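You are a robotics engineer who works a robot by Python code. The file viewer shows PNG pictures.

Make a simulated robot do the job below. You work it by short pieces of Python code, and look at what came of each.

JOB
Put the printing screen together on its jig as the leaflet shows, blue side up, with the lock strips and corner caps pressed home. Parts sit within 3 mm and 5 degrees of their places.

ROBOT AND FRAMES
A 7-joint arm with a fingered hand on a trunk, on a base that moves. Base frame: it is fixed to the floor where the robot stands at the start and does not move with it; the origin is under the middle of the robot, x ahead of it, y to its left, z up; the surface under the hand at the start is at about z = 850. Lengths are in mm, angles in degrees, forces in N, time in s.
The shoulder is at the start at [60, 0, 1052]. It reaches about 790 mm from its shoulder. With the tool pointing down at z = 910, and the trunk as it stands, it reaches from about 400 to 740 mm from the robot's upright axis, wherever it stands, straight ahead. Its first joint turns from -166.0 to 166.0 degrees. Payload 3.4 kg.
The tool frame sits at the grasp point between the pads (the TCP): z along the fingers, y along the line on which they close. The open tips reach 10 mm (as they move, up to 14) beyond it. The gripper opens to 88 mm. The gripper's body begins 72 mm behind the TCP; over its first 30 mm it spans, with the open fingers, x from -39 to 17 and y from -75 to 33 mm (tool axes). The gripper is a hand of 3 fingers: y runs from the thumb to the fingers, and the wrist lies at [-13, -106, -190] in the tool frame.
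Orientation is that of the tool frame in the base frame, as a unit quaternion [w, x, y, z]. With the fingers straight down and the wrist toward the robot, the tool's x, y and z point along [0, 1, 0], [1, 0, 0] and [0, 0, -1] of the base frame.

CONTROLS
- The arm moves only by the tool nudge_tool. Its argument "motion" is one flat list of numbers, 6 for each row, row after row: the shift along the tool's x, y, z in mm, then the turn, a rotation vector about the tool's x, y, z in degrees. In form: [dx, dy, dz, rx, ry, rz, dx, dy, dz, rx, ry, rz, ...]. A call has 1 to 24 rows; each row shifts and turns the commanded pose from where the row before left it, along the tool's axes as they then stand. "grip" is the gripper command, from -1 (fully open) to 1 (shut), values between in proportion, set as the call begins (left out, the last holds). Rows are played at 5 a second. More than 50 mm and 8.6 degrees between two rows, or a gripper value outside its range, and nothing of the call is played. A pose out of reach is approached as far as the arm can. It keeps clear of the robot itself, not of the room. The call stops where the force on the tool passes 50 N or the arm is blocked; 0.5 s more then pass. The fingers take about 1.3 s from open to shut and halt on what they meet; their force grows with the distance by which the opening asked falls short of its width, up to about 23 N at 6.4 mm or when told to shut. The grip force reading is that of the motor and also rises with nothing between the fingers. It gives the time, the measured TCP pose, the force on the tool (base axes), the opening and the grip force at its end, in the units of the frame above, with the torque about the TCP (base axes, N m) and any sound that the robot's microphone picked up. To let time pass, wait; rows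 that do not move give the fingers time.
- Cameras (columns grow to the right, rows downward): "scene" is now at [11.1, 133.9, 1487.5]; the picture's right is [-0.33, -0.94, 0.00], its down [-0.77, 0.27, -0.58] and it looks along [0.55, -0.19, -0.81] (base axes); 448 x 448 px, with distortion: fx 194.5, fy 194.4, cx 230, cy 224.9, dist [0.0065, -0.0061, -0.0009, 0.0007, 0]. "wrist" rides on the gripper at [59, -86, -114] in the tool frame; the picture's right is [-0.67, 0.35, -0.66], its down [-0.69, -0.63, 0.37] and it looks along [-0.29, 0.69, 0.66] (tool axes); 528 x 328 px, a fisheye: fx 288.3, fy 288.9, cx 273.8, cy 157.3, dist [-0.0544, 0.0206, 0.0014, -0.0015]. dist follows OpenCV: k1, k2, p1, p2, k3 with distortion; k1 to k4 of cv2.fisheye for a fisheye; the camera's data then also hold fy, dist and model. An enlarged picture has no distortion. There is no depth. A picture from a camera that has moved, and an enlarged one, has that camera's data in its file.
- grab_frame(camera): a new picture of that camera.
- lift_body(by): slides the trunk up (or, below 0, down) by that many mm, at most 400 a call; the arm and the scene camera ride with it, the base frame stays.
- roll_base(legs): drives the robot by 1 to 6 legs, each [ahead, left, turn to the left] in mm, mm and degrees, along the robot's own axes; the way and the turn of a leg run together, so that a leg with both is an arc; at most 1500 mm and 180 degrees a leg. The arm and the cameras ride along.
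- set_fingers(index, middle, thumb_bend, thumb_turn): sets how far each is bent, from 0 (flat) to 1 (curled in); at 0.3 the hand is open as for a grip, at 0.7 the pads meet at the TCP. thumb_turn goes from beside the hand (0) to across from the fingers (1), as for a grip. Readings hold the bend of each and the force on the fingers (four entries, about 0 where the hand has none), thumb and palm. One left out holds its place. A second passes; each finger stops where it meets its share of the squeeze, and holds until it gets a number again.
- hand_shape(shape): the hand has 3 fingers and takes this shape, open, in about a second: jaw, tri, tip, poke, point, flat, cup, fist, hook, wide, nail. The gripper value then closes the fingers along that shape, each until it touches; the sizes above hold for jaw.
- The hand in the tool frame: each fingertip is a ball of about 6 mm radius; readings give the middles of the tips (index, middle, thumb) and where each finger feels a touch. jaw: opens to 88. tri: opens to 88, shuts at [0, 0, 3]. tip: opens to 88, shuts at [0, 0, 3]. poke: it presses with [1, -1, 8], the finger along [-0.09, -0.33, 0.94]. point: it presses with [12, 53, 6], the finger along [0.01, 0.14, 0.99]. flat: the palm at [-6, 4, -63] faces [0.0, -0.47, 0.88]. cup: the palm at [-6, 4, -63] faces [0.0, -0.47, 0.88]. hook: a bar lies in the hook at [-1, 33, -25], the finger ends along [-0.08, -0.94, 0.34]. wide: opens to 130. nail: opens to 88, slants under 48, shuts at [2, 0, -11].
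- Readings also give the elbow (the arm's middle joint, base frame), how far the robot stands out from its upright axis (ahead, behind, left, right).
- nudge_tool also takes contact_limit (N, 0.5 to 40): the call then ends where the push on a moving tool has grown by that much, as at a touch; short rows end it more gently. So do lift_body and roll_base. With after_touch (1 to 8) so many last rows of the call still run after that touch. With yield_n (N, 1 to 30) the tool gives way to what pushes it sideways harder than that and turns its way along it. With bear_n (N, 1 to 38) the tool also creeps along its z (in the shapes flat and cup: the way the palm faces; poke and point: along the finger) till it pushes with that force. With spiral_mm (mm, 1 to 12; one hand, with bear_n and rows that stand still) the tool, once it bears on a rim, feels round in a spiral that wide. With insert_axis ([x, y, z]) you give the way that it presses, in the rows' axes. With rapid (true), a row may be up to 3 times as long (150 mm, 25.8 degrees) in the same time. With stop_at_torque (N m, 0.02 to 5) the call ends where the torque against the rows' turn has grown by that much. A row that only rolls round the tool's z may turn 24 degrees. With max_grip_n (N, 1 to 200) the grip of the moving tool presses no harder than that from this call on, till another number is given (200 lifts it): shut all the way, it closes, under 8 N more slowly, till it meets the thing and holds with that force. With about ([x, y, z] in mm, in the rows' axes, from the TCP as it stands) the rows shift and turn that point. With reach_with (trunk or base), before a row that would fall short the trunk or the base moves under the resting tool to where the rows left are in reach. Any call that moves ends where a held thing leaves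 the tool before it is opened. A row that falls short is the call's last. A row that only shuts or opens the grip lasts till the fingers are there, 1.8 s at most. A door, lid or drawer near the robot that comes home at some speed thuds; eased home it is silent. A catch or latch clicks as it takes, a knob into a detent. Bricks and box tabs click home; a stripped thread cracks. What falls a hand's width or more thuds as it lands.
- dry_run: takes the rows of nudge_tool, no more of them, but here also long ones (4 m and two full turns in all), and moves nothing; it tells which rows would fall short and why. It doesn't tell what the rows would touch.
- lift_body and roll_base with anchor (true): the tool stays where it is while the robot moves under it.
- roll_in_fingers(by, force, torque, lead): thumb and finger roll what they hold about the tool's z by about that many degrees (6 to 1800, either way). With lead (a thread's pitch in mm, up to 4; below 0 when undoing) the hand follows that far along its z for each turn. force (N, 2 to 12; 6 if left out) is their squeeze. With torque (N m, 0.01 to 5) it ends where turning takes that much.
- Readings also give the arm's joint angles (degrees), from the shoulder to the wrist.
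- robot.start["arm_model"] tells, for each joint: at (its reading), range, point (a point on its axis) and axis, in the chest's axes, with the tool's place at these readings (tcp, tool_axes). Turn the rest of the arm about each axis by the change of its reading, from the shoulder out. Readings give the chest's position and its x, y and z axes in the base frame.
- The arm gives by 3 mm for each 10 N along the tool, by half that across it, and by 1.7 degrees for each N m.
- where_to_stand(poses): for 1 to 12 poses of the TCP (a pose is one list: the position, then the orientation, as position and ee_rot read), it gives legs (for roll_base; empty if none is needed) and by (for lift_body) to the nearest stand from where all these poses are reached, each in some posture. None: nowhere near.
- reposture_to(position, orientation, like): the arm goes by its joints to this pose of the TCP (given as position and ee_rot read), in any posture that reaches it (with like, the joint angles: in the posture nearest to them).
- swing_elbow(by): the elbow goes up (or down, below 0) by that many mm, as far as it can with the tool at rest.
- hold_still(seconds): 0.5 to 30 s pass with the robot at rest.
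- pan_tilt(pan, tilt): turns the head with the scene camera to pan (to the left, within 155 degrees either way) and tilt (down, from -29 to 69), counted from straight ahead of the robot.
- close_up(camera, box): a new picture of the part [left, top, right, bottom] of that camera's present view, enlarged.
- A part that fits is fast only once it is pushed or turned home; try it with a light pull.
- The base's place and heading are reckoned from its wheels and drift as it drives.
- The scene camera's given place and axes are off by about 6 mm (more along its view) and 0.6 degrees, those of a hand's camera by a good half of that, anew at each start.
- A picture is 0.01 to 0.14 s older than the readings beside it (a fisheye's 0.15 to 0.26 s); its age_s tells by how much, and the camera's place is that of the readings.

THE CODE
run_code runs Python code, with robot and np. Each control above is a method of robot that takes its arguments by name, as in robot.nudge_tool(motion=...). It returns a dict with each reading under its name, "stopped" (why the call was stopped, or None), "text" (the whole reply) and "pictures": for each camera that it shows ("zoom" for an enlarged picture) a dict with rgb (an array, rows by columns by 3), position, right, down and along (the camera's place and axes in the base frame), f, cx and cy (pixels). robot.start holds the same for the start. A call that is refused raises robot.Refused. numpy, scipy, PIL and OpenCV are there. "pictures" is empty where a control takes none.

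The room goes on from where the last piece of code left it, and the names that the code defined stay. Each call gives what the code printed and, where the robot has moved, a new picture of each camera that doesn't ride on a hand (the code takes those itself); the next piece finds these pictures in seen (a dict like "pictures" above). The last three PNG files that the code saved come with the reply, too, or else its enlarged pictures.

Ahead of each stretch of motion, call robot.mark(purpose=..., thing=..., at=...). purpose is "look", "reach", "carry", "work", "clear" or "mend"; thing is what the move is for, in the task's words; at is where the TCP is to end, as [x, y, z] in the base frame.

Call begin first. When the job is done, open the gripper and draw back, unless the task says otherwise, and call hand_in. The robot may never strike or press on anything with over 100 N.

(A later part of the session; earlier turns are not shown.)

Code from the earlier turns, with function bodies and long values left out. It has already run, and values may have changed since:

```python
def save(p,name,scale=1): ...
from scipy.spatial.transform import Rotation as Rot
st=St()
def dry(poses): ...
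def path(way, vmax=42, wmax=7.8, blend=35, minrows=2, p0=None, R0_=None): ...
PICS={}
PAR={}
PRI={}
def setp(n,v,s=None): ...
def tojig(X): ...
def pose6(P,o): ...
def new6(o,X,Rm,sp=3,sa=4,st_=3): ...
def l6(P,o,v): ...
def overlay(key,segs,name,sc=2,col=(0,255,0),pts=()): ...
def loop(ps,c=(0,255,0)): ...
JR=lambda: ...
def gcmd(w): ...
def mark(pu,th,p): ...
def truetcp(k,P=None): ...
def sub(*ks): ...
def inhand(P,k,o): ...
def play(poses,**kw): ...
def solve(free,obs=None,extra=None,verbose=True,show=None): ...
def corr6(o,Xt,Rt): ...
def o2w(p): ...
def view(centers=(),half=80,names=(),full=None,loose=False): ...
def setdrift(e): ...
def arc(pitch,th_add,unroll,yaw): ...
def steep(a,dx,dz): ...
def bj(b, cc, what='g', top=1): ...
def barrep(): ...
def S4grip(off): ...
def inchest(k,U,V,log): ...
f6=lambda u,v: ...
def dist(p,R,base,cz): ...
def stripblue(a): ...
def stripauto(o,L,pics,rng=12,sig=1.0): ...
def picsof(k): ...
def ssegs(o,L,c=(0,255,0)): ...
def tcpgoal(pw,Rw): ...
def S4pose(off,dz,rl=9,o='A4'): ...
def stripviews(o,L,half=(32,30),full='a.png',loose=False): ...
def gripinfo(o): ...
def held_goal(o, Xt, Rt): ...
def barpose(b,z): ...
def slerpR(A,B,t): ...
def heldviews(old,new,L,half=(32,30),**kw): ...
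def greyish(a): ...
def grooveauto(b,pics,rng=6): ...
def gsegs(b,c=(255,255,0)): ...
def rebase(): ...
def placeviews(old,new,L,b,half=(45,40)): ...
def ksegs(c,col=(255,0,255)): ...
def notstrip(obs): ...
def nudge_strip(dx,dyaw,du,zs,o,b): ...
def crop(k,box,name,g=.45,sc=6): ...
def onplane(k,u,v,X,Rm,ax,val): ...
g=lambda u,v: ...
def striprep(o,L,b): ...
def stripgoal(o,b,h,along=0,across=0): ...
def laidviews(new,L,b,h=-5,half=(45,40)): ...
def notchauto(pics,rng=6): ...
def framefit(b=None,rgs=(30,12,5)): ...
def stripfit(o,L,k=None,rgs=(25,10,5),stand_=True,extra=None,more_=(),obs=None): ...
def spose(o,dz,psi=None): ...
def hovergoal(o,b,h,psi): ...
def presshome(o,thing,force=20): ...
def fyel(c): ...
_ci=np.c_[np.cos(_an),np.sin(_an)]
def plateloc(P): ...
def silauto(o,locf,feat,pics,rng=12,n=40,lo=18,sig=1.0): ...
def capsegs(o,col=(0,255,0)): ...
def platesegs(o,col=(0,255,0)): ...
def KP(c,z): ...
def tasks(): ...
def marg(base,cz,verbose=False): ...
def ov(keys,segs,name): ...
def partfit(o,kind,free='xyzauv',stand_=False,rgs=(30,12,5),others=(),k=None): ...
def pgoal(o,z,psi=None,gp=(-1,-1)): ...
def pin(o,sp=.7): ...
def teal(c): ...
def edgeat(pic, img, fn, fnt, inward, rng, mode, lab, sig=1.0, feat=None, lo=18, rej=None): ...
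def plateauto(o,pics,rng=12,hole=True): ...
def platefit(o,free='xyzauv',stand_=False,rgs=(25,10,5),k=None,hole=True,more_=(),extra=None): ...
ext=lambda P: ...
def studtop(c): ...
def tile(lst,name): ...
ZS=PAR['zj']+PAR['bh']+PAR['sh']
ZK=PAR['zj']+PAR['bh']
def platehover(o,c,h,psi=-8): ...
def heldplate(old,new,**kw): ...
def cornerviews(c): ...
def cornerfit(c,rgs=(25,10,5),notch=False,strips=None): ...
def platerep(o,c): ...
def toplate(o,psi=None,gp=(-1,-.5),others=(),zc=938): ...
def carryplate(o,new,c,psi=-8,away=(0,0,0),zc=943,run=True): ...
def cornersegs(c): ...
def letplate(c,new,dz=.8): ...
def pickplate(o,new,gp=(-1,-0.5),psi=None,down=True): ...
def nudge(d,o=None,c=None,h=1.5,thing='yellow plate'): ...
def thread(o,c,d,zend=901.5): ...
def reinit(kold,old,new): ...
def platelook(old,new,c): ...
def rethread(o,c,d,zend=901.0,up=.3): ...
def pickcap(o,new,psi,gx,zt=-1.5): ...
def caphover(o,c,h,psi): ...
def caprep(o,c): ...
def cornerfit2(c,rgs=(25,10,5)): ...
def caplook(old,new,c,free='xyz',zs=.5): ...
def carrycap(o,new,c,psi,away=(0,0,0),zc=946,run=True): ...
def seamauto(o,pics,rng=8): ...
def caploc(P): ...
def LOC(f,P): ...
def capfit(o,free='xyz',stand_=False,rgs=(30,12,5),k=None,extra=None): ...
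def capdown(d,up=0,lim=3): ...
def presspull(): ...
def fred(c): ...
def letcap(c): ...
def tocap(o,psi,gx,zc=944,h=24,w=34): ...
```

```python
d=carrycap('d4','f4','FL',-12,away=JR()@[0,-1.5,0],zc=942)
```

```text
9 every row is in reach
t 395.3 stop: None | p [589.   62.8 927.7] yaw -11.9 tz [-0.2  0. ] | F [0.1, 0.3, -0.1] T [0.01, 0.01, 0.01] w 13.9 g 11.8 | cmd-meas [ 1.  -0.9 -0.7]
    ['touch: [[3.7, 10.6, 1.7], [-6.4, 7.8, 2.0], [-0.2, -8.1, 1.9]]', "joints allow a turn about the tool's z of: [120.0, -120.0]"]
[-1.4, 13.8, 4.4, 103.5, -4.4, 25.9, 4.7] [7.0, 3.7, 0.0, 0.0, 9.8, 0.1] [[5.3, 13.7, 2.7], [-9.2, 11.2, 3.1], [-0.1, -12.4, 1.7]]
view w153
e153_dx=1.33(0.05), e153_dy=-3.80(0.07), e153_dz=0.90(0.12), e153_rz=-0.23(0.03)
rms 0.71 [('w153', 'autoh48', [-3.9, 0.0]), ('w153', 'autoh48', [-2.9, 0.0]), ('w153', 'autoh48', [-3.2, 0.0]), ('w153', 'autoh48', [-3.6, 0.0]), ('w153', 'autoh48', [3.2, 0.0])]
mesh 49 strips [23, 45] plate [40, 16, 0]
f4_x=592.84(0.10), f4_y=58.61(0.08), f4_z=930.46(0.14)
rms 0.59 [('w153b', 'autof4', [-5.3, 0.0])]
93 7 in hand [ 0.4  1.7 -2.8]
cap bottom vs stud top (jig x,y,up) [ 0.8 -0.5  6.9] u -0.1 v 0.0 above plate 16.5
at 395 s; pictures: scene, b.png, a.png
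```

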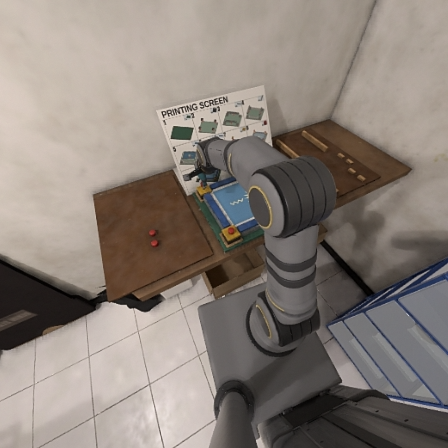

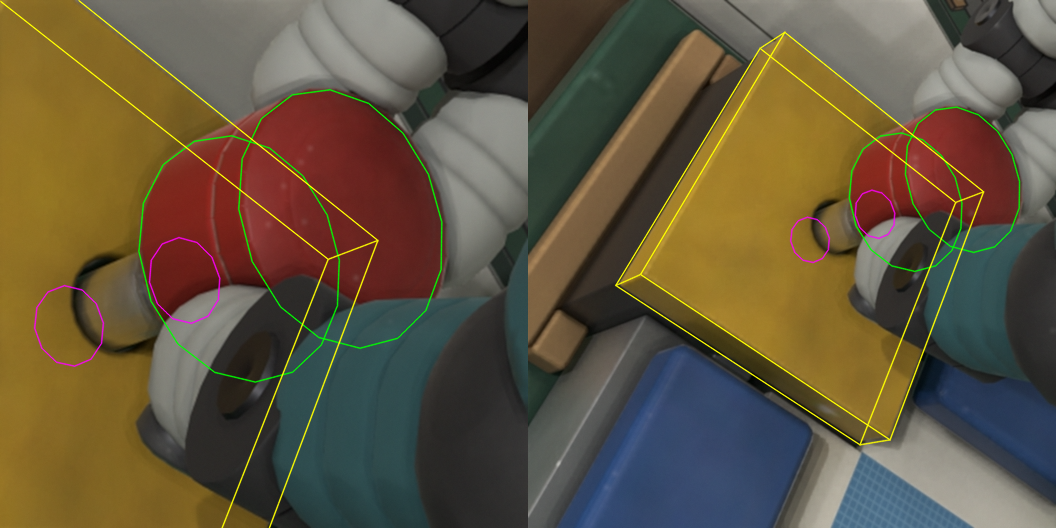

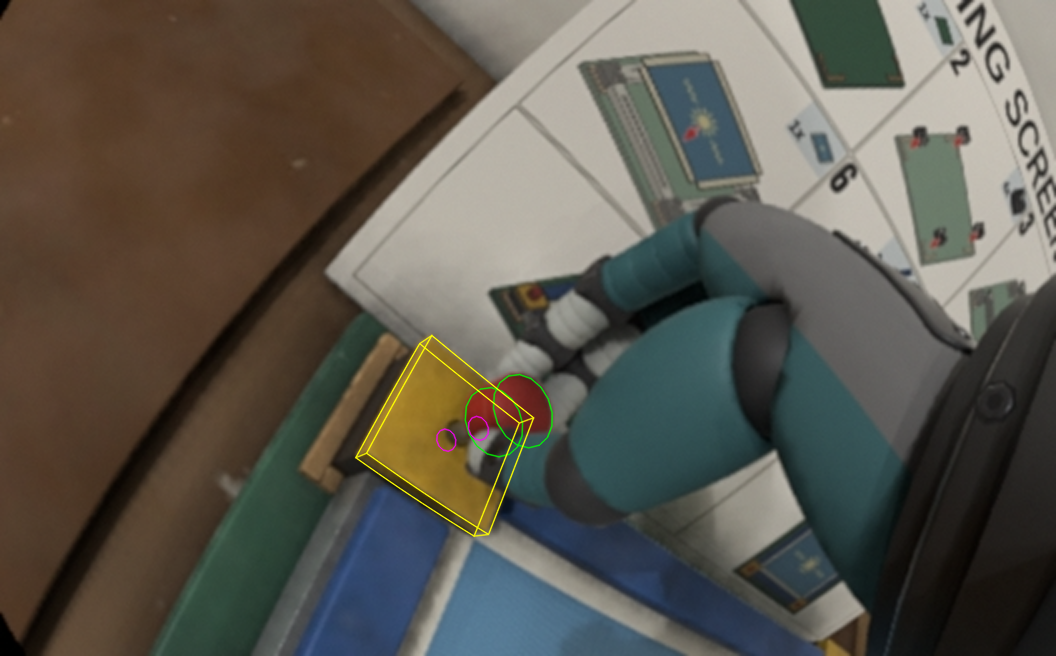

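```python
nudge(d*[.8,.8,1],h=1.8,thing='red corner cap')
d=caplook('f4','g4','FL')
if np.hypot(*d[:2])<1.4:
    r=capdown(d*[.8,.8,1]); d=caplook('g4','h4','FL')
```

```text
t 396.1 stop: None | p [589.7  64.7 922.6] yaw -11.9 tz [0. 0.] | F [0.5, -0.7, 0.2] T [-0.02, -0.01, -0.01] w 13.9 g 11.4 | cmd-meas [-0.6 -2.5 -0.1]
    ['touch: [[4.5, 11.7, 2.3], [-6.4, 7.5, 2.2], [0.5, -7.7, 1.1]]', "joints allow a turn about the tool's z of: [120.0, -120.0]"]
view w154
e154_dx=1.93(0.05), e154_dy=-4.72(0.07), e154_dz=0.09(0.11), e154_rz=-0.26(0.03)
rms 0.65 [('w154', 'autoh48', [-3.9, 0.0]), ('w154', 'autoh48', [-3.6, 0.0])]
mesh 47 strips [19, 44] plate [37, 15, 0]
g4_x=592.75(0.09), g4_y=59.46(0.08), g4_z=925.21(0.13)
rms 0.57 [('w154b', 'autog4', [-4.9, 0.0])]
93 7 in hand [ 0.4  1.7 -2.8]
cap bottom vs stud top (jig x,y,up) [0.6 0.3 1.6] u -0.2 v -0.0 above plate 11.2
t 398.3 stop: None | p [589.7  61.1 910.8] yaw -11.8 tz [ 0.1 -0.1] | F [0.2, 0.4, 1.9] T [-0.03, -0.03, 0.0] w 13.5 g 11.7 | cmd-meas [-0.7  1.3 -0.6]
    ['touch: [[4.8, 9.2, 2.4], [-7.0, 8.9, 3.0], [-0.2, -8.1, 1.4]]', "joints allow a turn about the tool's z of: [120.0, -120.0]", 'heard: snap']
[8.5, 2.9, 0.0, 0.1, 10.2, 0.1] [[4.8, 13.0, 2.7], [-9.2, 11.2, 3.1], [-0.1, -12.4, 1.7]]
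view w155
e155_dx=1.16(0.05), e155_dy=-3.13(0.07), e155_dz=-0.32(0.12), e155_rz=-0.43(0.04)
rms 0.63 [('w155', 'autoh48', [-3.6, 0.0]), ('w155', 'autoh48', [-4.3, 0.0])]
mesh 44 strips [19, 43] plate [31, 18, 0]
h4_x=592.99(0.09), h4_y=58.73(0.08), h4_z=913.86(0.13)
rms 0.85 [('w155a', 'autoh4', [2.9, 0.0]), ('w155a', 'seamh4', [3.6, 0.0]), ('w155a', 'seamh4', [3.3, 0.0]), ('w155a', 'seamh4', [3.0, 0.0]), ('w155a', 'seamh4', [3.2, 0.0])]
94 8 in hand [ 0.5  2.1 -2.8]
cap bottom vs stud top (jig x,y,up) [ 0.9 -0.3 -9.7] u -0.2 v -0.1 above plate -0.1
at 398 s; pictures: scene, b.png, a.png
```

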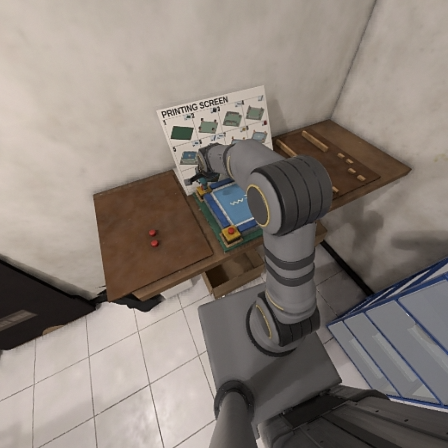

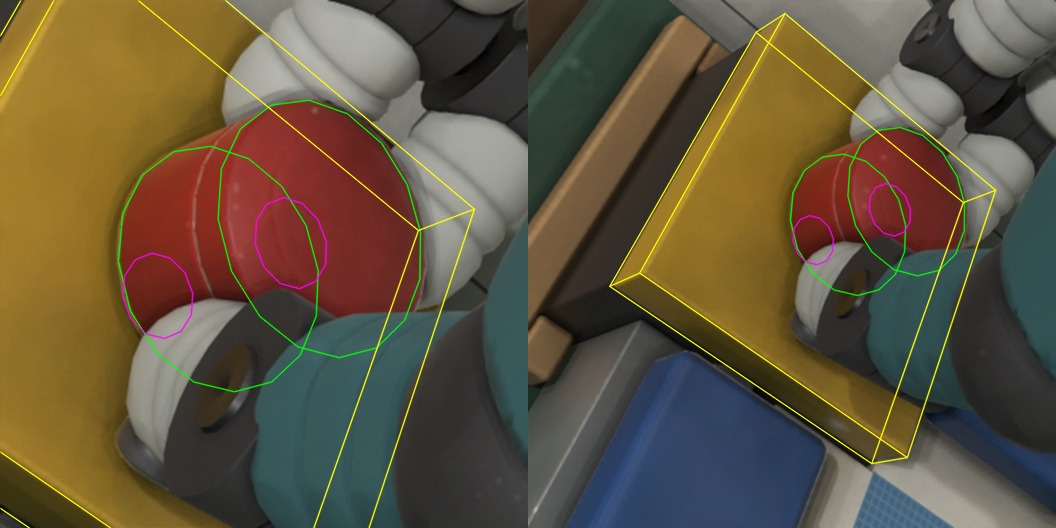

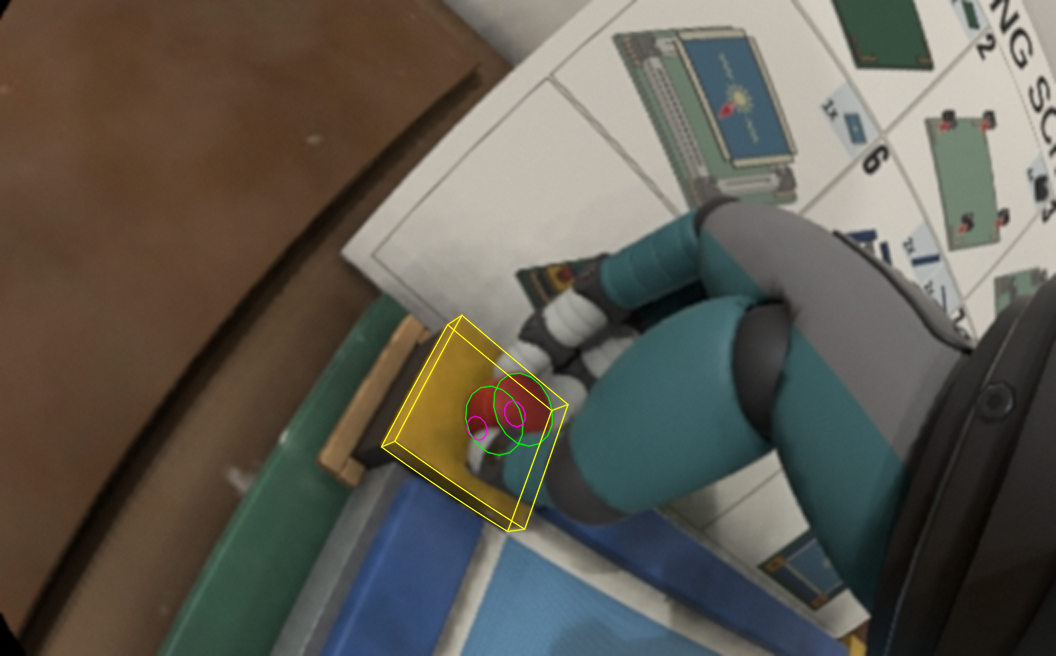

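```python
def presspull():
    f0=st.last['contact_force'][2]; rebase(); p0=st.cp.copy(); R=st.cR.copy(); mark('work','red corner cap',p0)
    zt=p0[2]+1.3+max(f0,0)*.5
    r=play([(p0-[0,0,z],R) for z in (1.2,2.4,3.2,3.2)],contact_limit=7); print('press',r['contact_force'])
    p1=st.cp.copy()
    r=play([(np.r_[p0[:2],p1[2]+(zt-p1[2])*t],R) for t in (.5,1,1,1)]); print('pull',r['contact_force'],r.get('mean force'))
    return r['mean force'][2]<-1.3
def letcap(c):
    mark('clear','red corner cap',st.cp+[0,0,30])
    play([(st.cp,st.cR)],grip=gcmd(36))
    new6('K'+c,KP(c,ZK+7.9+PAR['CH']),np.eye(3),sp=1.5,sa=1,st_=2)
    k=view([pose6(PAR,'K'+c)[0]-[0,0,7]],half=[36]); cornerviews(c); cornerfit(c)
    for n in 'xyzauv': PRI['P'+c+'_'+n]=(PAR['P'+c+'_'+n],{'a':4,'z':.3}.get(n,.5))
    platefit('P'+c,'xya',hole=False); platerep('P'+c,c); capfit('K'+c,'xyz',rgs=(15,8,5)); caprep('K'+c,c)
    sg=capsegs('K'+c)+platesegs('P'+c,(255,255,0))[:12]; ov([k+'a',k+'b'],sg,'b.png')
if presspull(): letcap('FL')
```

```text
t 399.3 stop: None | p [589.8  60.9 910.3] yaw -11.8 tz [ 0.2 -0.1] | F [-0.4, 1.5, 8.3] T [0.02, 0.03, 0.01] w 13.6 g 12.2 | cmd-meas [-0.5  1.  -2.4]
    ['touch: [[4.3, 10.5, 2.3], [-6.8, 8.2, 3.3], [1.6, -9.1, 2.5]]', "joints allow a turn about the tool's z of: [130.0, -120.0]"]
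press [-0.4, 1.5, 8.3]
t 400.2 stop: None | p [589.3  60.8 911.1] yaw -11.8 tz [ 0.1 -0.1] | F [1.2, 0.3, -0.4] T [0.02, 0.01, 0.01] w 13.5 g 12.1 | cmd-meas [-0.   1.1  2.2]
    ['mean force: [1.69, 0.75, 0.32]', 'touch: [[4.8, 9.2, 1.5], [-6.9, 8.2, 3.1], [0.4, -7.8, 1.2]]', "joints allow a turn about the tool's z of: [120.0, -120.0]"]
pull [1.2, 0.3, -0.4] [1.69, 0.75, 0.32]
at 400 s; pictures: scene
```

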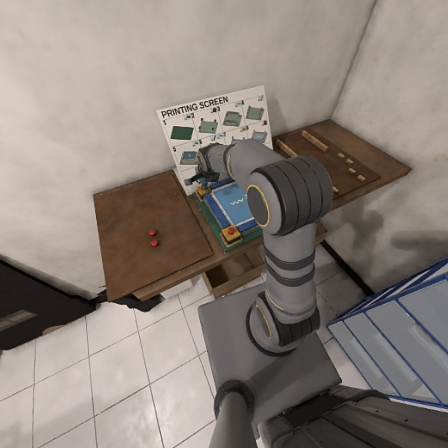

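```python
r=play([(st.cp+[0,0,z],st.cR) for z in (.8,1.6,1.6,1.6)]); print(r.get('mean force'))
if r['mean force'][2]<-1.3: letcap('FL')
else: d=caplook('h4','i4','FL',zs=2)
```

```text
t 401.1 stop: None | p [589.4  61.1 913.7] yaw -11.9 tz [-0.1 -0.1] | F [0.0, -0.5, -2.6] T [0.0, -0.03, -0.02] w 13.6 g 12.4 | cmd-meas [-0.1  0.8  1.2]
    ['mean force: [0.43, 0.14, -2.46]', 'touch: [[4.5, 10.2, 1.7], [-7.1, 8.6, 3.3], [0.2, -7.9, 0.5]]', "joints allow a turn about the tool's z of: [120.0, -120.0]"]
[0.43, 0.14, -2.46]
t 402.5 stop: None | p [588.8  62.1 914.1] yaw -11.9 tz [ 0.1 -0.1] | F [0.8, -0.4, 1.1] T [0.02, -0.04, 0.01] w 33.3 g 0.0 | cmd-meas [ 0.5 -0.2  0.8]
    ['mean force: [-0.05, 0.26, -1.02]', "joints allow a turn about the tool's z of: [120.0, -120.0]"]
view w156
e156_dx=1.48(0.10), e156_dy=-3.12(0.13), e156_dz=-0.73(0.23), e156_rz=-0.36(0.04)
rms 0.85 [('w156', 'autoG3', [-4.4, 0.0]), ('w156d', 'autoh48', [3.0, 0.0]), ('w156d', 'autoh48', [2.9, 0.0])]
mesh 36 notch 0 strips [15, 36]
PFL_x=592.41(0.04), PFL_y=59.62(0.04), PFL_a=-98.06(0.15)
rms 0.74 [('w156b', 'autoPFL', [-3.4, 0.0])]
[38, 9, 0] in hand [ 1.2  1.8 13.3] rel yaw 4.2
hole bottom vs stud top (jig x,y,up) [  0.2   0.5 -16.9] dyaw -0.1 u -0.2 v -0.1 above block 0.6
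KFL_x=592.36(0.06), KFL_y=59.52(0.06), KFL_z=914.84(0.10)
rms 0.79 [('w156a', 'autoKFL', [2.8, 0.0]), ('w156a', 'autoKFL', [3.1, 0.0]), ('w156a', 'autoKFL', [-2.9, 0.0]), ('w156a', 'autoKFL', [-5.1, 0.0]), ('w156b', 'autoKFL', [-4.7, 0.0]), ('w156b', 'autoKFL', [-3.3, 0.0])]
124 14 in hand [ 1.1  1.8 -1. ]
cap bottom vs stud top (jig x,y,up) [ 0.1  0.4 -8.7] u 0.0 v 0.0 above plate 0.8
at 403 s; pictures: scene, b.png
```

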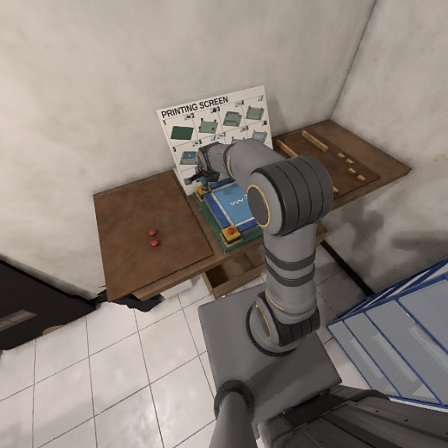

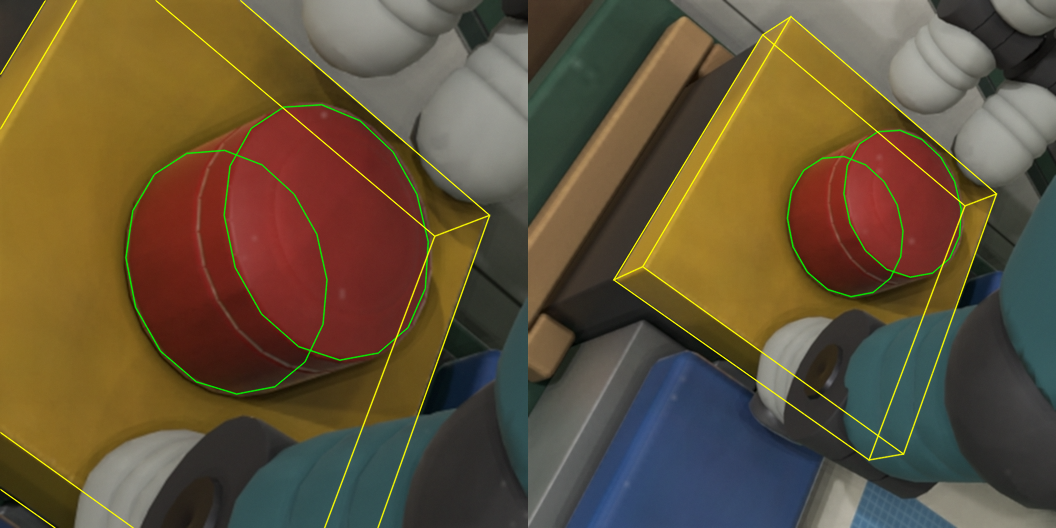

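```python
tocap('c3',-52,-1.0,h=26)
```

```text
10 every row is in reach
[[108.0, 150.0, 927.0], [104.0, 161.0, 943.0], [92.0, 196.0, 942.0], [45.0, 335.0, 937.0], [34.0, 369.0, 935.0], [32.0, 375.0, 912.0], [32.0, 375.0, 898.0]]
t 405.4 stop: None | p [541.8 297.  899.2] yaw -51.4 tz [-0.3  0. ] | F [-0.3, 0.4, -0.6] T [0.01, -0.01, 0.04] w 33.6 g 0.0 | cmd-meas [ 2.5 -1.2 -0.8]
    ["joints allow a turn about the tool's z of: [70.0, -60.0]"]
[-45.0, 24.7, 3.6, 93.6, -43.0, 64.7, 103.8]
view w157
e157_dx=2.44(0.48), e157_dy=-5.10(0.51), e157_dz=-1.08(0.25), c3_x=545.51(0.48), c3_y=293.18(0.50), c3_z=872.39(0.20)
rms 0.39 []
62 14 in hand [ 1.4 -1.3 25.6]
tips rel. cap top (jig) [[19.7, -13.4, 23.4], [11.6, -24.0, 23.1], [-17.1, 15.6, 22.7]]
at 405 s; pictures: scene, a.png, b.png
```

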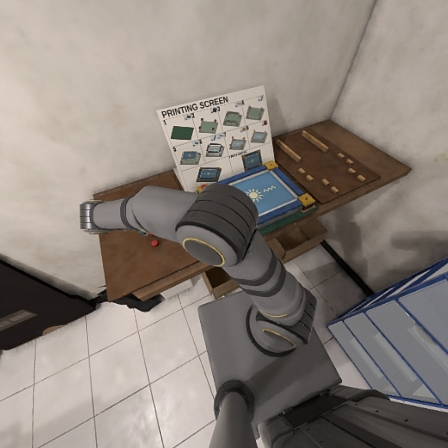

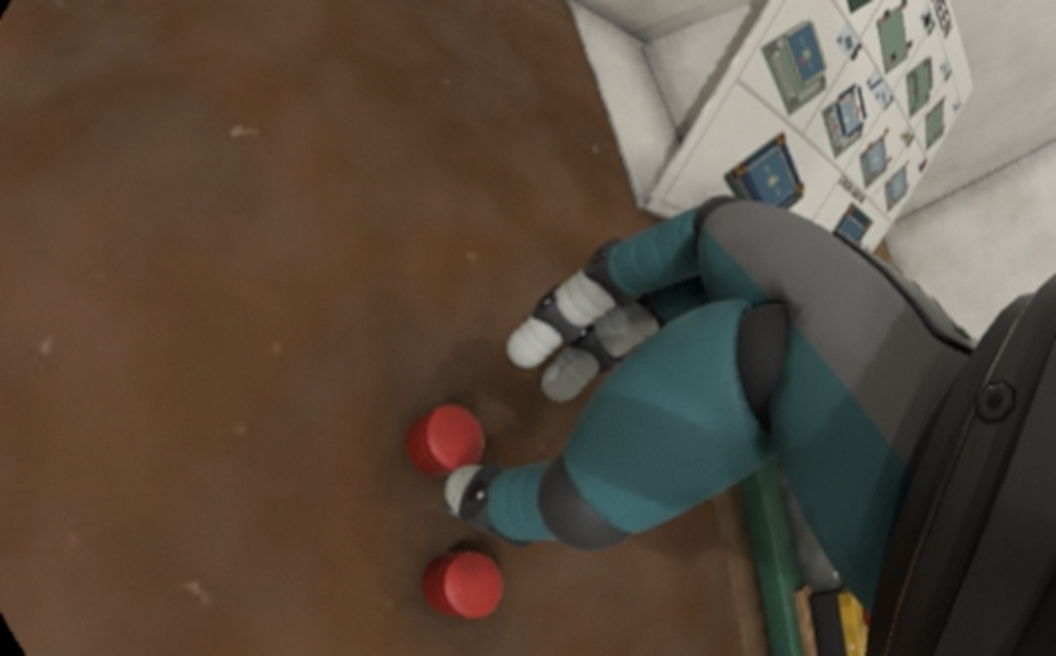

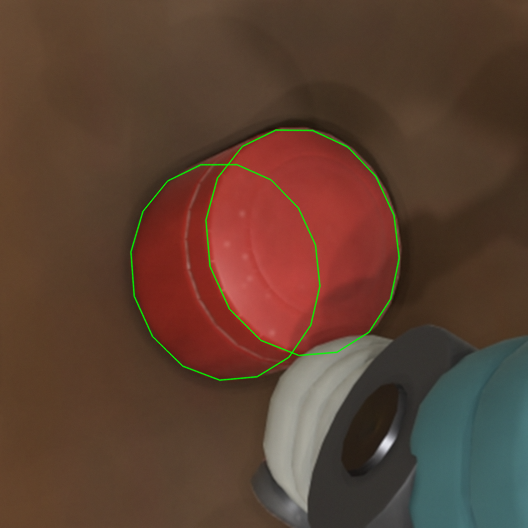

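```python
ok=pickcap('c3','d3',-52,-0.7,zt=-1.0)
a=inhand(PAR,st.k,'d3')[0]
if ok and abs(a[0]+.5)<2.6 and -3<a[2]<1: d=carrycap('d3','f3','FR',-45,zc=950)
```

```text
[  1.4   1.6 -26.6]
t 407.1 stop: None | p [542.5 297.  872.5] yaw -51.7 tz [-0.2 -0.1] | F [-0.3, 0.5, 0.3] T [0.02, 0.0, 0.01] w 33.6 g 0.0 | cmd-meas [ 1.5 -1.2 -1.1]
    ["joints allow a turn about the tool's z of: [80.0, -60.0]"]
[0.1, 0.0, 0.0, 0.0, 0.0, 0.2]
t 408.5 stop: None | p [542.6 297.1 872.5] yaw -51.7 tz [-0.2 -0.1] | F [0.3, -0.7, -0.1] T [0.0, 0.0, -0.02] w 14.8 g 8.8 | cmd-meas [ 1.4 -1.3 -1.1]
    ['mean force: [0.16, -0.04, 0.0]', 'touch: [[4.3, 9.2, 2.5], [-6.9, 7.6, 3.5], [0.0, -9.1, 3.1]]', "joints allow a turn about the tool's z of: [80.0, -60.0]"]
[[5.1, 13.0, 3.8], [-9.4, 11.6, 3.0], [0.6, -12.7, 1.7]] [5.0, 2.3, 0.0, 0.0, 7.1, 0.0]
view w158
d3_x=544.64(0.03), d3_y=294.49(0.16), d3_z=873.23(0.19)
rms 0.88 [('w158a', 'autod3', [3.0, 0.0]), ('w158a', 'seamd3', [2.7, 0.0])]
45 8 in hand [-0.6 -0.7 -0.8]
20 every row is in reach
t 413.5 stop: None | p [ 551.9 -235.   926.1] yaw -45.0 tz [0.2 0.2] | F [-0.3, -0.3, 0.3] T [0.01, 0.01, 0.01] w 13.0 g 11.5 | cmd-meas [-0.9  0.2  1.2]
    ['touch: [[4.3, 9.0, 3.3], [-7.2, 8.2, 3.6], [0.9, -9.2, 3.2]]', "joints allow a turn about the tool's z of: [70.0, -60.0]"]
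[21.4, 34.1, -5.0, 74.4, 0.5, 34.7, 4.2] [8.1, 3.8, 0.0, 0.0, 10.9, 0.0] [[5.8, 12.4, 3.1], [-9.9, 11.0, 2.4], [0.6, -12.7, 1.7]]
view w159
e159_dx=-1.55(0.05), e159_dy=-4.73(0.07), e159_dz=-2.11(0.11), e159_rz=-0.47(0.03)
rms 0.77 [('w159', 'autoh48', [-3.0, 0.0]), ('w159', 'autoh48', [-2.7, 0.0]), ('w159', 'autoh48', [-3.5, 0.0]), ('w159', 'autoh48', [-3.5, 0.0]), ('w159', 'autoh48', [-3.3, 0.0]), ('w159b', 'autoPFR', [3.3, 0.0]), ('w159b', 'autoPFR', [2.8, 0.0]), ('w159c', 'autoPFR', [3.6, 0.0]), ('w159c', 'autoPFR', [3.0, 0.0])]
mesh 52 strips [41, 37] plate [24, 12, 0]
f3_x=550.51(0.05), f3_y=-241.50(0.14), f3_z=923.40(0.17)
rms 1.6 [('w159a', 'autof3', [-2.8, 0.0]), ('w159a', 'autof3', [-3.5, 0.0]), ('w159a', 'autof3', [3.8, 0.0]), ('w159a', 'autof3', [3.2, 0.0]), ('w159a', 'autof3', [2.9, 0.0]), ('w159a', 'autof3', [-4.6, 0.0]), ('w159a', 'autof3', [-4.6, 0.0]), ('w159a', 'seamf3', [-3.3, 0.0]), ('w159a', 'seamf3', [-4.9, 0.0]), ('w159a', 'seamf3', [-5.7, 0.0]), ('w159a', 'seamf3', [-5.8, 0.0]), ('w159a', 'seamf3', [-6.1, 0.0]), ('w159a', 'seamf3', [-6.1, 0.0]), ('w159a', 'seamf3', [-6.2, 0.0]), ('w159b', 'autof3', [-4.3, 0.0]), ('w159b', 'autof3', [-4.4, 0.0])]
82 7 in hand [-1.   0.8  0.1]
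cap bottom vs stud top (jig x,y,up) [ 0.9 -3.6 -0.2] u 0.2 v -0.5 above plate 9.4
at 414 s; pictures: scene, b.png, a.png
```

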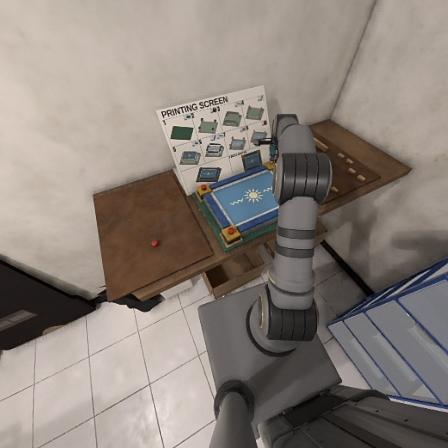

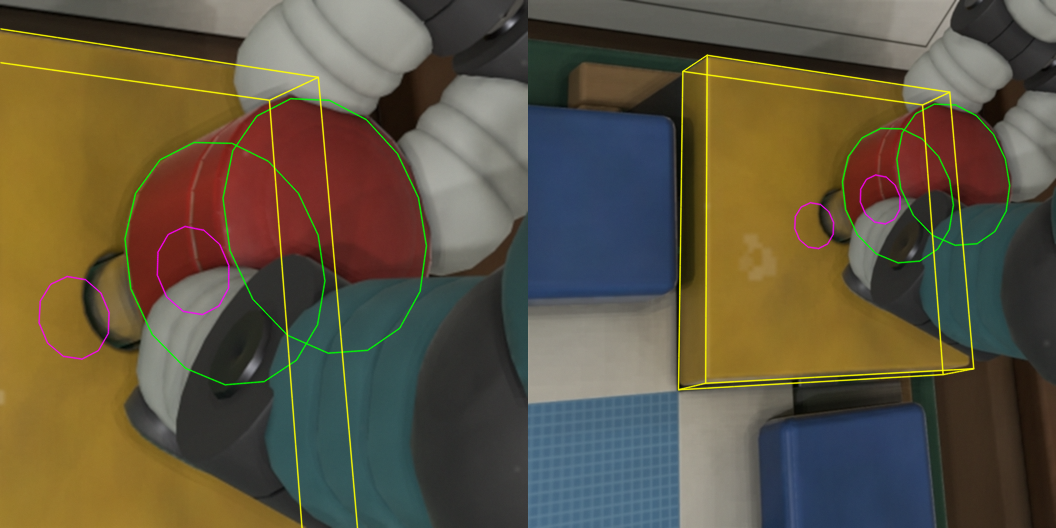

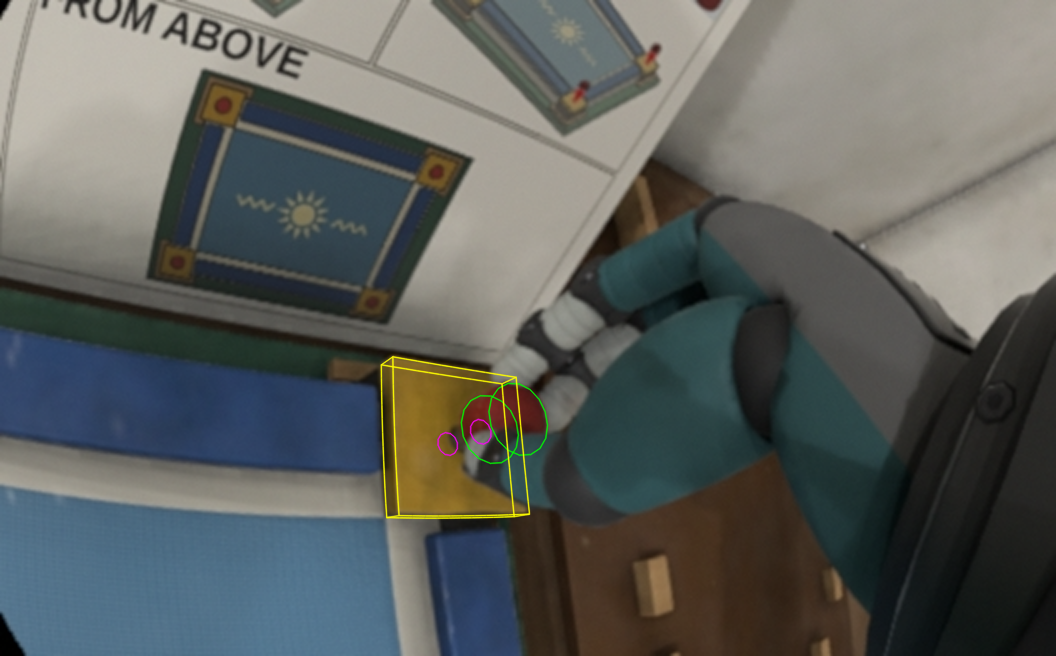

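```python
k=st.k; a0=inhand(PAR,'w158','d3')[0]
for n in 'uv': PRI['f3_'+n]=(0,8)
capfit('f3','xyzuv',rgs=(14,10,6,4),extra=lambda P:[(inhand(P,k,'f3')[0][2]-a0[2]+.7)/1.2]); d=caprep('f3','FR'); print(inhand(PAR,k,'f3')[1][:,2]*57.3)
overlay(k+'a',capsegs('f3')+loop(list(l6(PAR,'f3',np.c_[_ci[::2]*PAR['CR'],np.full(24,-PAR['CS'])])),(0,255,255)),'a.png'); save(PICS[k+'a'],'b.png',2); save(PICS['w158a'],'c.png',2)
```

```text
f3_x=550.71(0.06), f3_y=-241.30(0.14), f3_z=923.13(0.17), f3_u=-3.27(0.32), f3_v=0.30(0.31)
rms 0.73 []
80 6 in hand [-0.7  0.8  0.4]
cap bottom vs stud top (jig x,y,up) [ 1.1 -4.3 -0.4] u -3.3 v 0.3 above plate 9.1
[  2.6  -2.3 -57.2]
at 414 s; pictures: a.png, b.png, c.png
```

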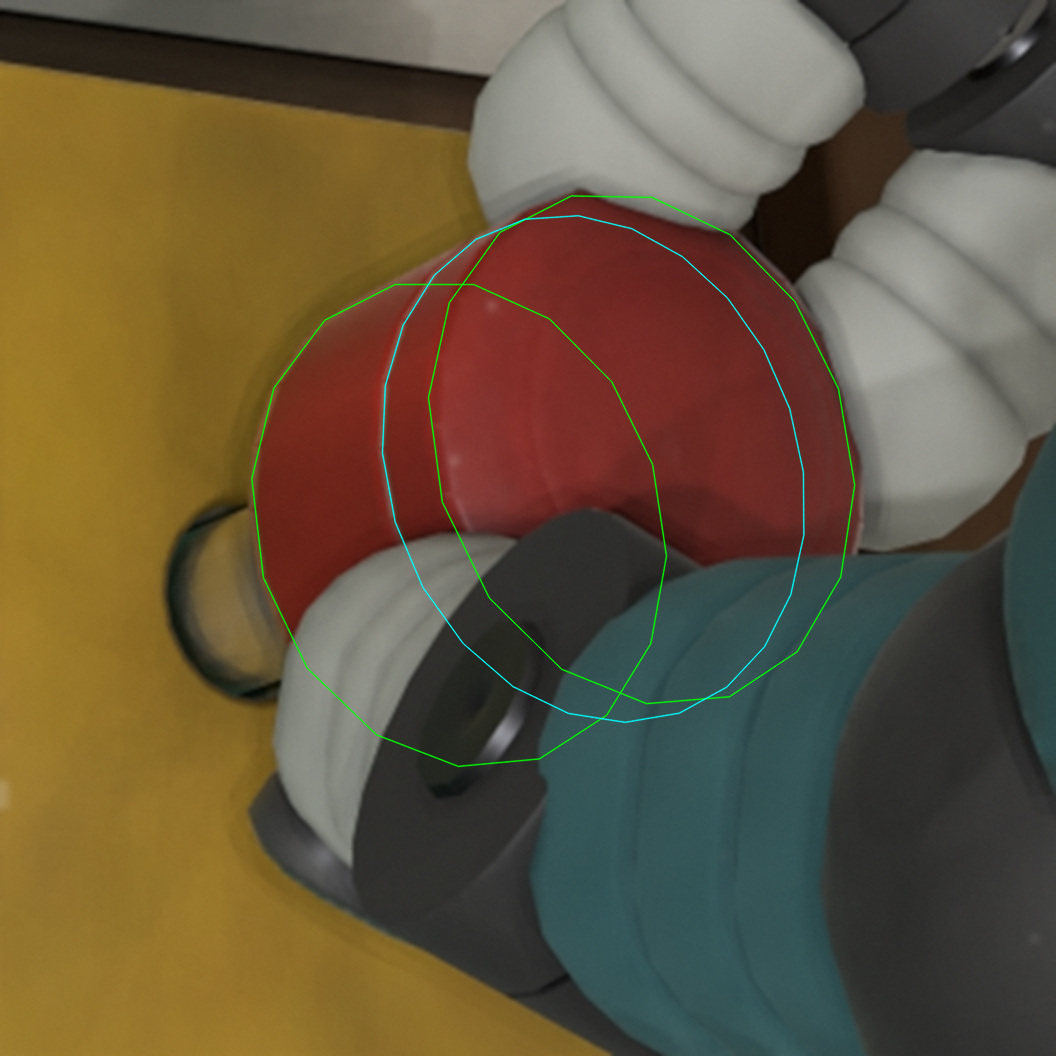

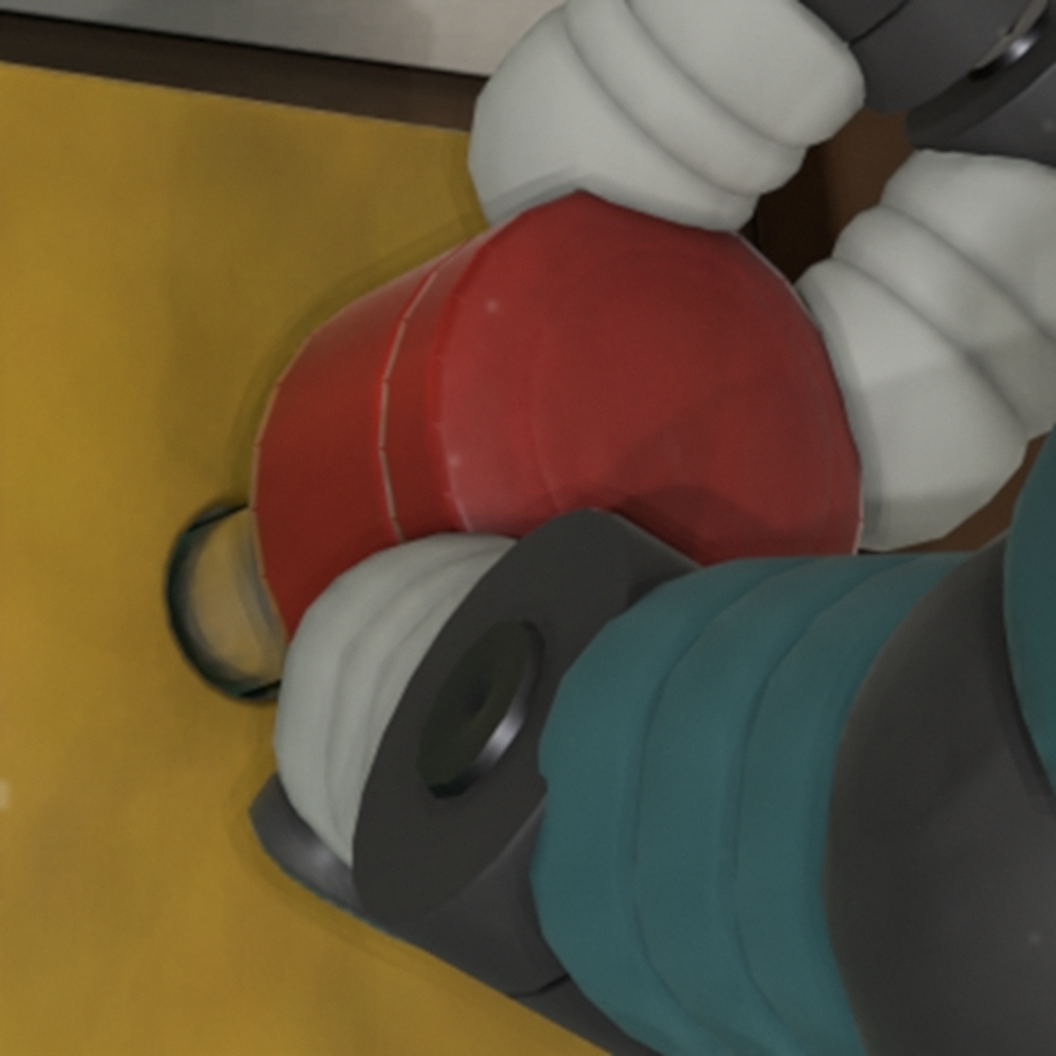

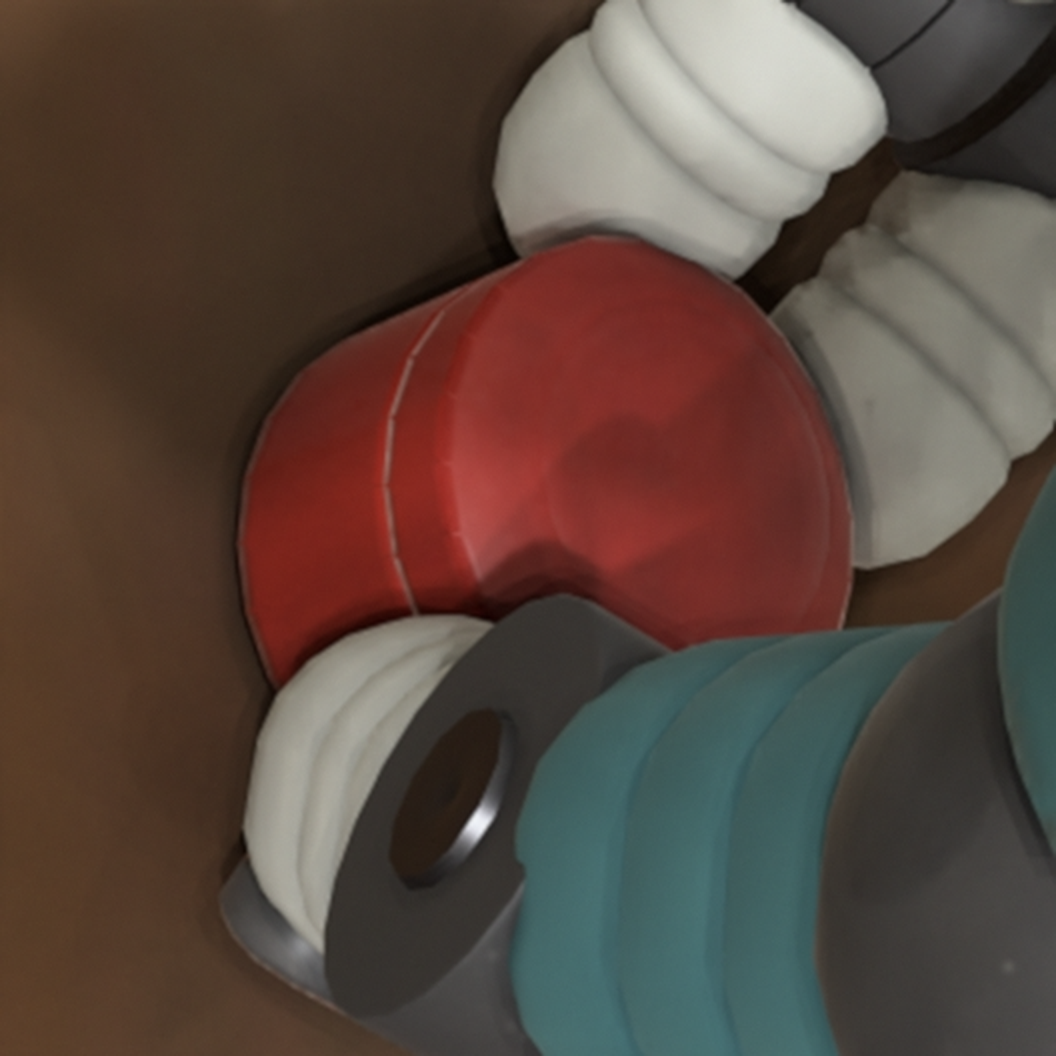

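```python
def caplevel(o,c,h,adj=(0,0,0)):
    rebase(); X,Rm=pose6(PAR,o); zc=Rm[:,2]; Q=Rot.from_rotvec(np.cross(zc,[0,0,1])).as_matrix()
    pg,Rg=corr6(o,KP(c,ZS+PAR['CH']+h)+JR()@np.array(adj,float),Q@Rm); print(pg-st.cp); mark('carry','red corner cap',pg)
    return play([(np.r_[(st.cp*.6+pg*.4)[:2],max(pg[2],st.cp[2]*.5+pg[2]*.5)],slerpR(st.cR,Rg,.5)),(pg,Rg)],contact_limit=2.5)
caplevel('f3','FR',1.3,adj=(0,-.7,0))
d=caplook('f3','g3','FR',free='xyzuv')
```

```text
[-0.6  2.9  1.8]
t 414.3 stop: None | p [ 551.6 -232.4  927.4] yaw -44.9 tz [0.1 3.3] | F [-0.3, 0.6, 0.0] T [0.0, 0.0, 0.01] w 13.0 g 11.8 | cmd-meas [-1.6 -2.  -2.1]
    ['touch: [[4.6, 9.3, 2.6], [-6.0, 8.3, 3.5], [-0.4, -8.6, 3.0]]', "joints allow a turn about the tool's z of: [60.0, -60.0]"]
view w160
e160_dx=-1.28(0.05), e160_dy=-5.09(0.09), e160_dz=-2.05(0.13), e160_rz=-0.38(0.04)
rms 0.83 [('w160', 'autoh48', [-2.9, 0.0]), ('w160', 'autoh48', [-3.1, 0.0]), ('w160', 'autoh48', [-3.2, 0.0]), ('w160', 'autoh48', [-2.9, 0.0]), ('w160', 'autoh48', [-3.0, 0.0]), ('w160b', 'autoPFR', [2.8, 0.0]), ('w160b', 'autoPFR', [3.3, 0.0]), ('w160c', 'autoPFR', [3.8, 0.0]), ('w160d', 'autoh48', [-6.1, 0.0])]
mesh 52 strips [43, 36] plate [22, 12, 0]
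g3_x=550.14(0.10), g3_y=-237.41(0.33), g3_z=924.83(0.23), g3_u=-6.68(1.31), g3_v=-1.21(0.37)
rms 1.07 [('w160a', 'autog3', [4.1, 0.0]), ('w160a', 'autog3', [-5.1, 0.0]), ('w160a', 'autog3', [-4.6, 0.0]), ('w160a', 'seamg3', [4.7, 0.0]), ('w160b', 'autog3', [-2.8, 0.0]), ('w160b', 'autog3', [-3.8, 0.0]), ('w160b', 'autog3', [-4.0, 0.0])]
86 1 in hand [-0.2 -0.2  0.2]
cap bottom vs stud top (jig x,y,up) [ 0.6 -1.2  1.4] u -6.7 v -1.2 above plate 10.9
at 414 s; pictures: scene, b.png, a.png
```

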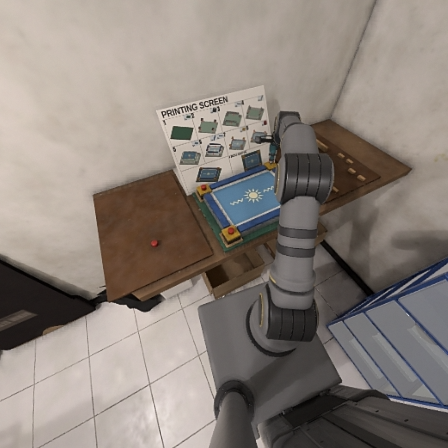

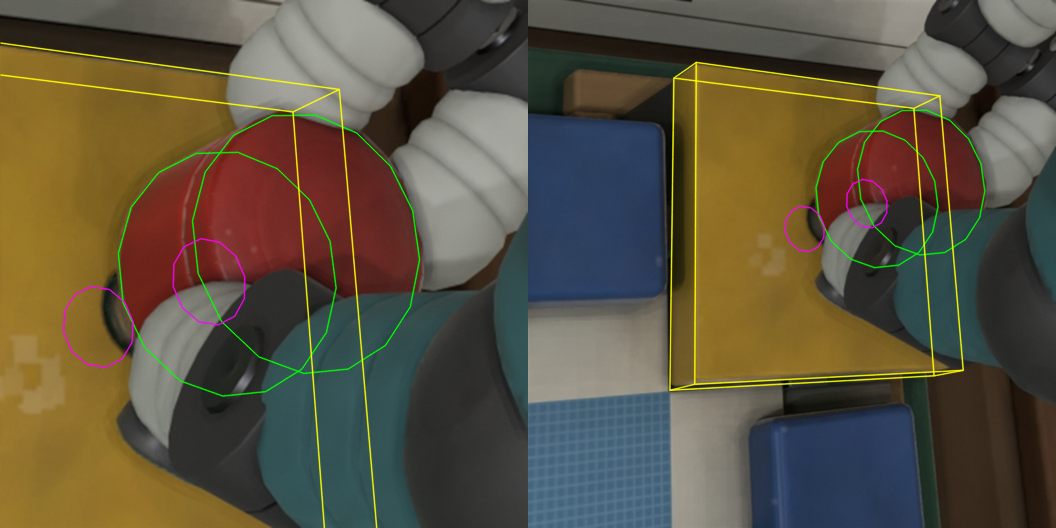

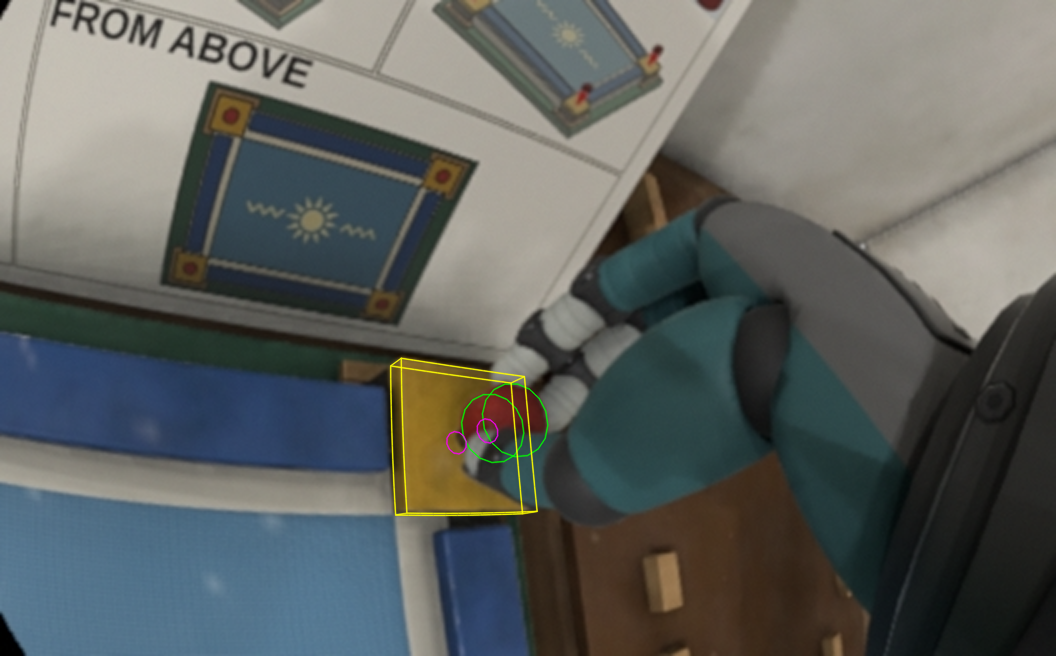

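```python
def capfit(o,free='xyz',stand_=False,rgs=(30,12,5),k=None,extra=None):
    k=k or st.k; pics=[p for p in picsof(k) if p!=k]
    for i,rg in enumerate(rgs):
        M=[o+'_'+n for n in (free if i or len(rgs)<2 else free[:3])]
        n=silauto(o,caploc,fred,pics,rg,n=70); m=seamauto(o,pics[:1],max(rg,10) if rg<15 else 14)
        solve((st.S if stand_ else [])+M,[x for x in sub(k) if x[5] in('auto'+o,'seam'+o)],extra=extra,verbose=i==len(rgs)-1,show=(st.S[:3] if stand_ else [])+M)
    print(n,m,'in hand',inhand(PAR,k,o)[0].round(1))
k=st.k; reinit('w159','f3','g3'); a0=inhand(PAR,'w159','f3')[0]
capfit('g3','xyzuv',rgs=(8,6,4),extra=lambda P:[(inhand(P,k,'g3')[0][2]-a0[2]+.3)/.5]); d=caprep('g3','FR'); print(inhand(PAR,k,'g3')[1][:,2]*57.3)
overlay(k+'a',capsegs('g3')+loop(list(l6(PAR,'g3',np.c_[_ci[::2]*PAR['CR'],np.full(24,-PAR['CS'])])),(0,255,255))+ksegs('FR')[4:],'a.png')
```

```text
g3_x=550.59(0.06), g3_y=-238.54(0.13), g3_z=924.50(0.17), g3_u=-0.43(0.32), g3_v=0.78(0.30)
rms 0.71 [('w160b', 'autog3', [-3.1, 0.0]), ('w160b', 'autog3', [-3.1, 0.0])]
78 6 in hand [-0.7  0.9  0.4]
cap bottom vs stud top (jig x,y,up) [ 0.3 -0.9  0.9] u -0.4 v 0.8 above plate 10.5
[  2.9  -1.6 -57.2]
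at 414 s; pictures: a.png
```

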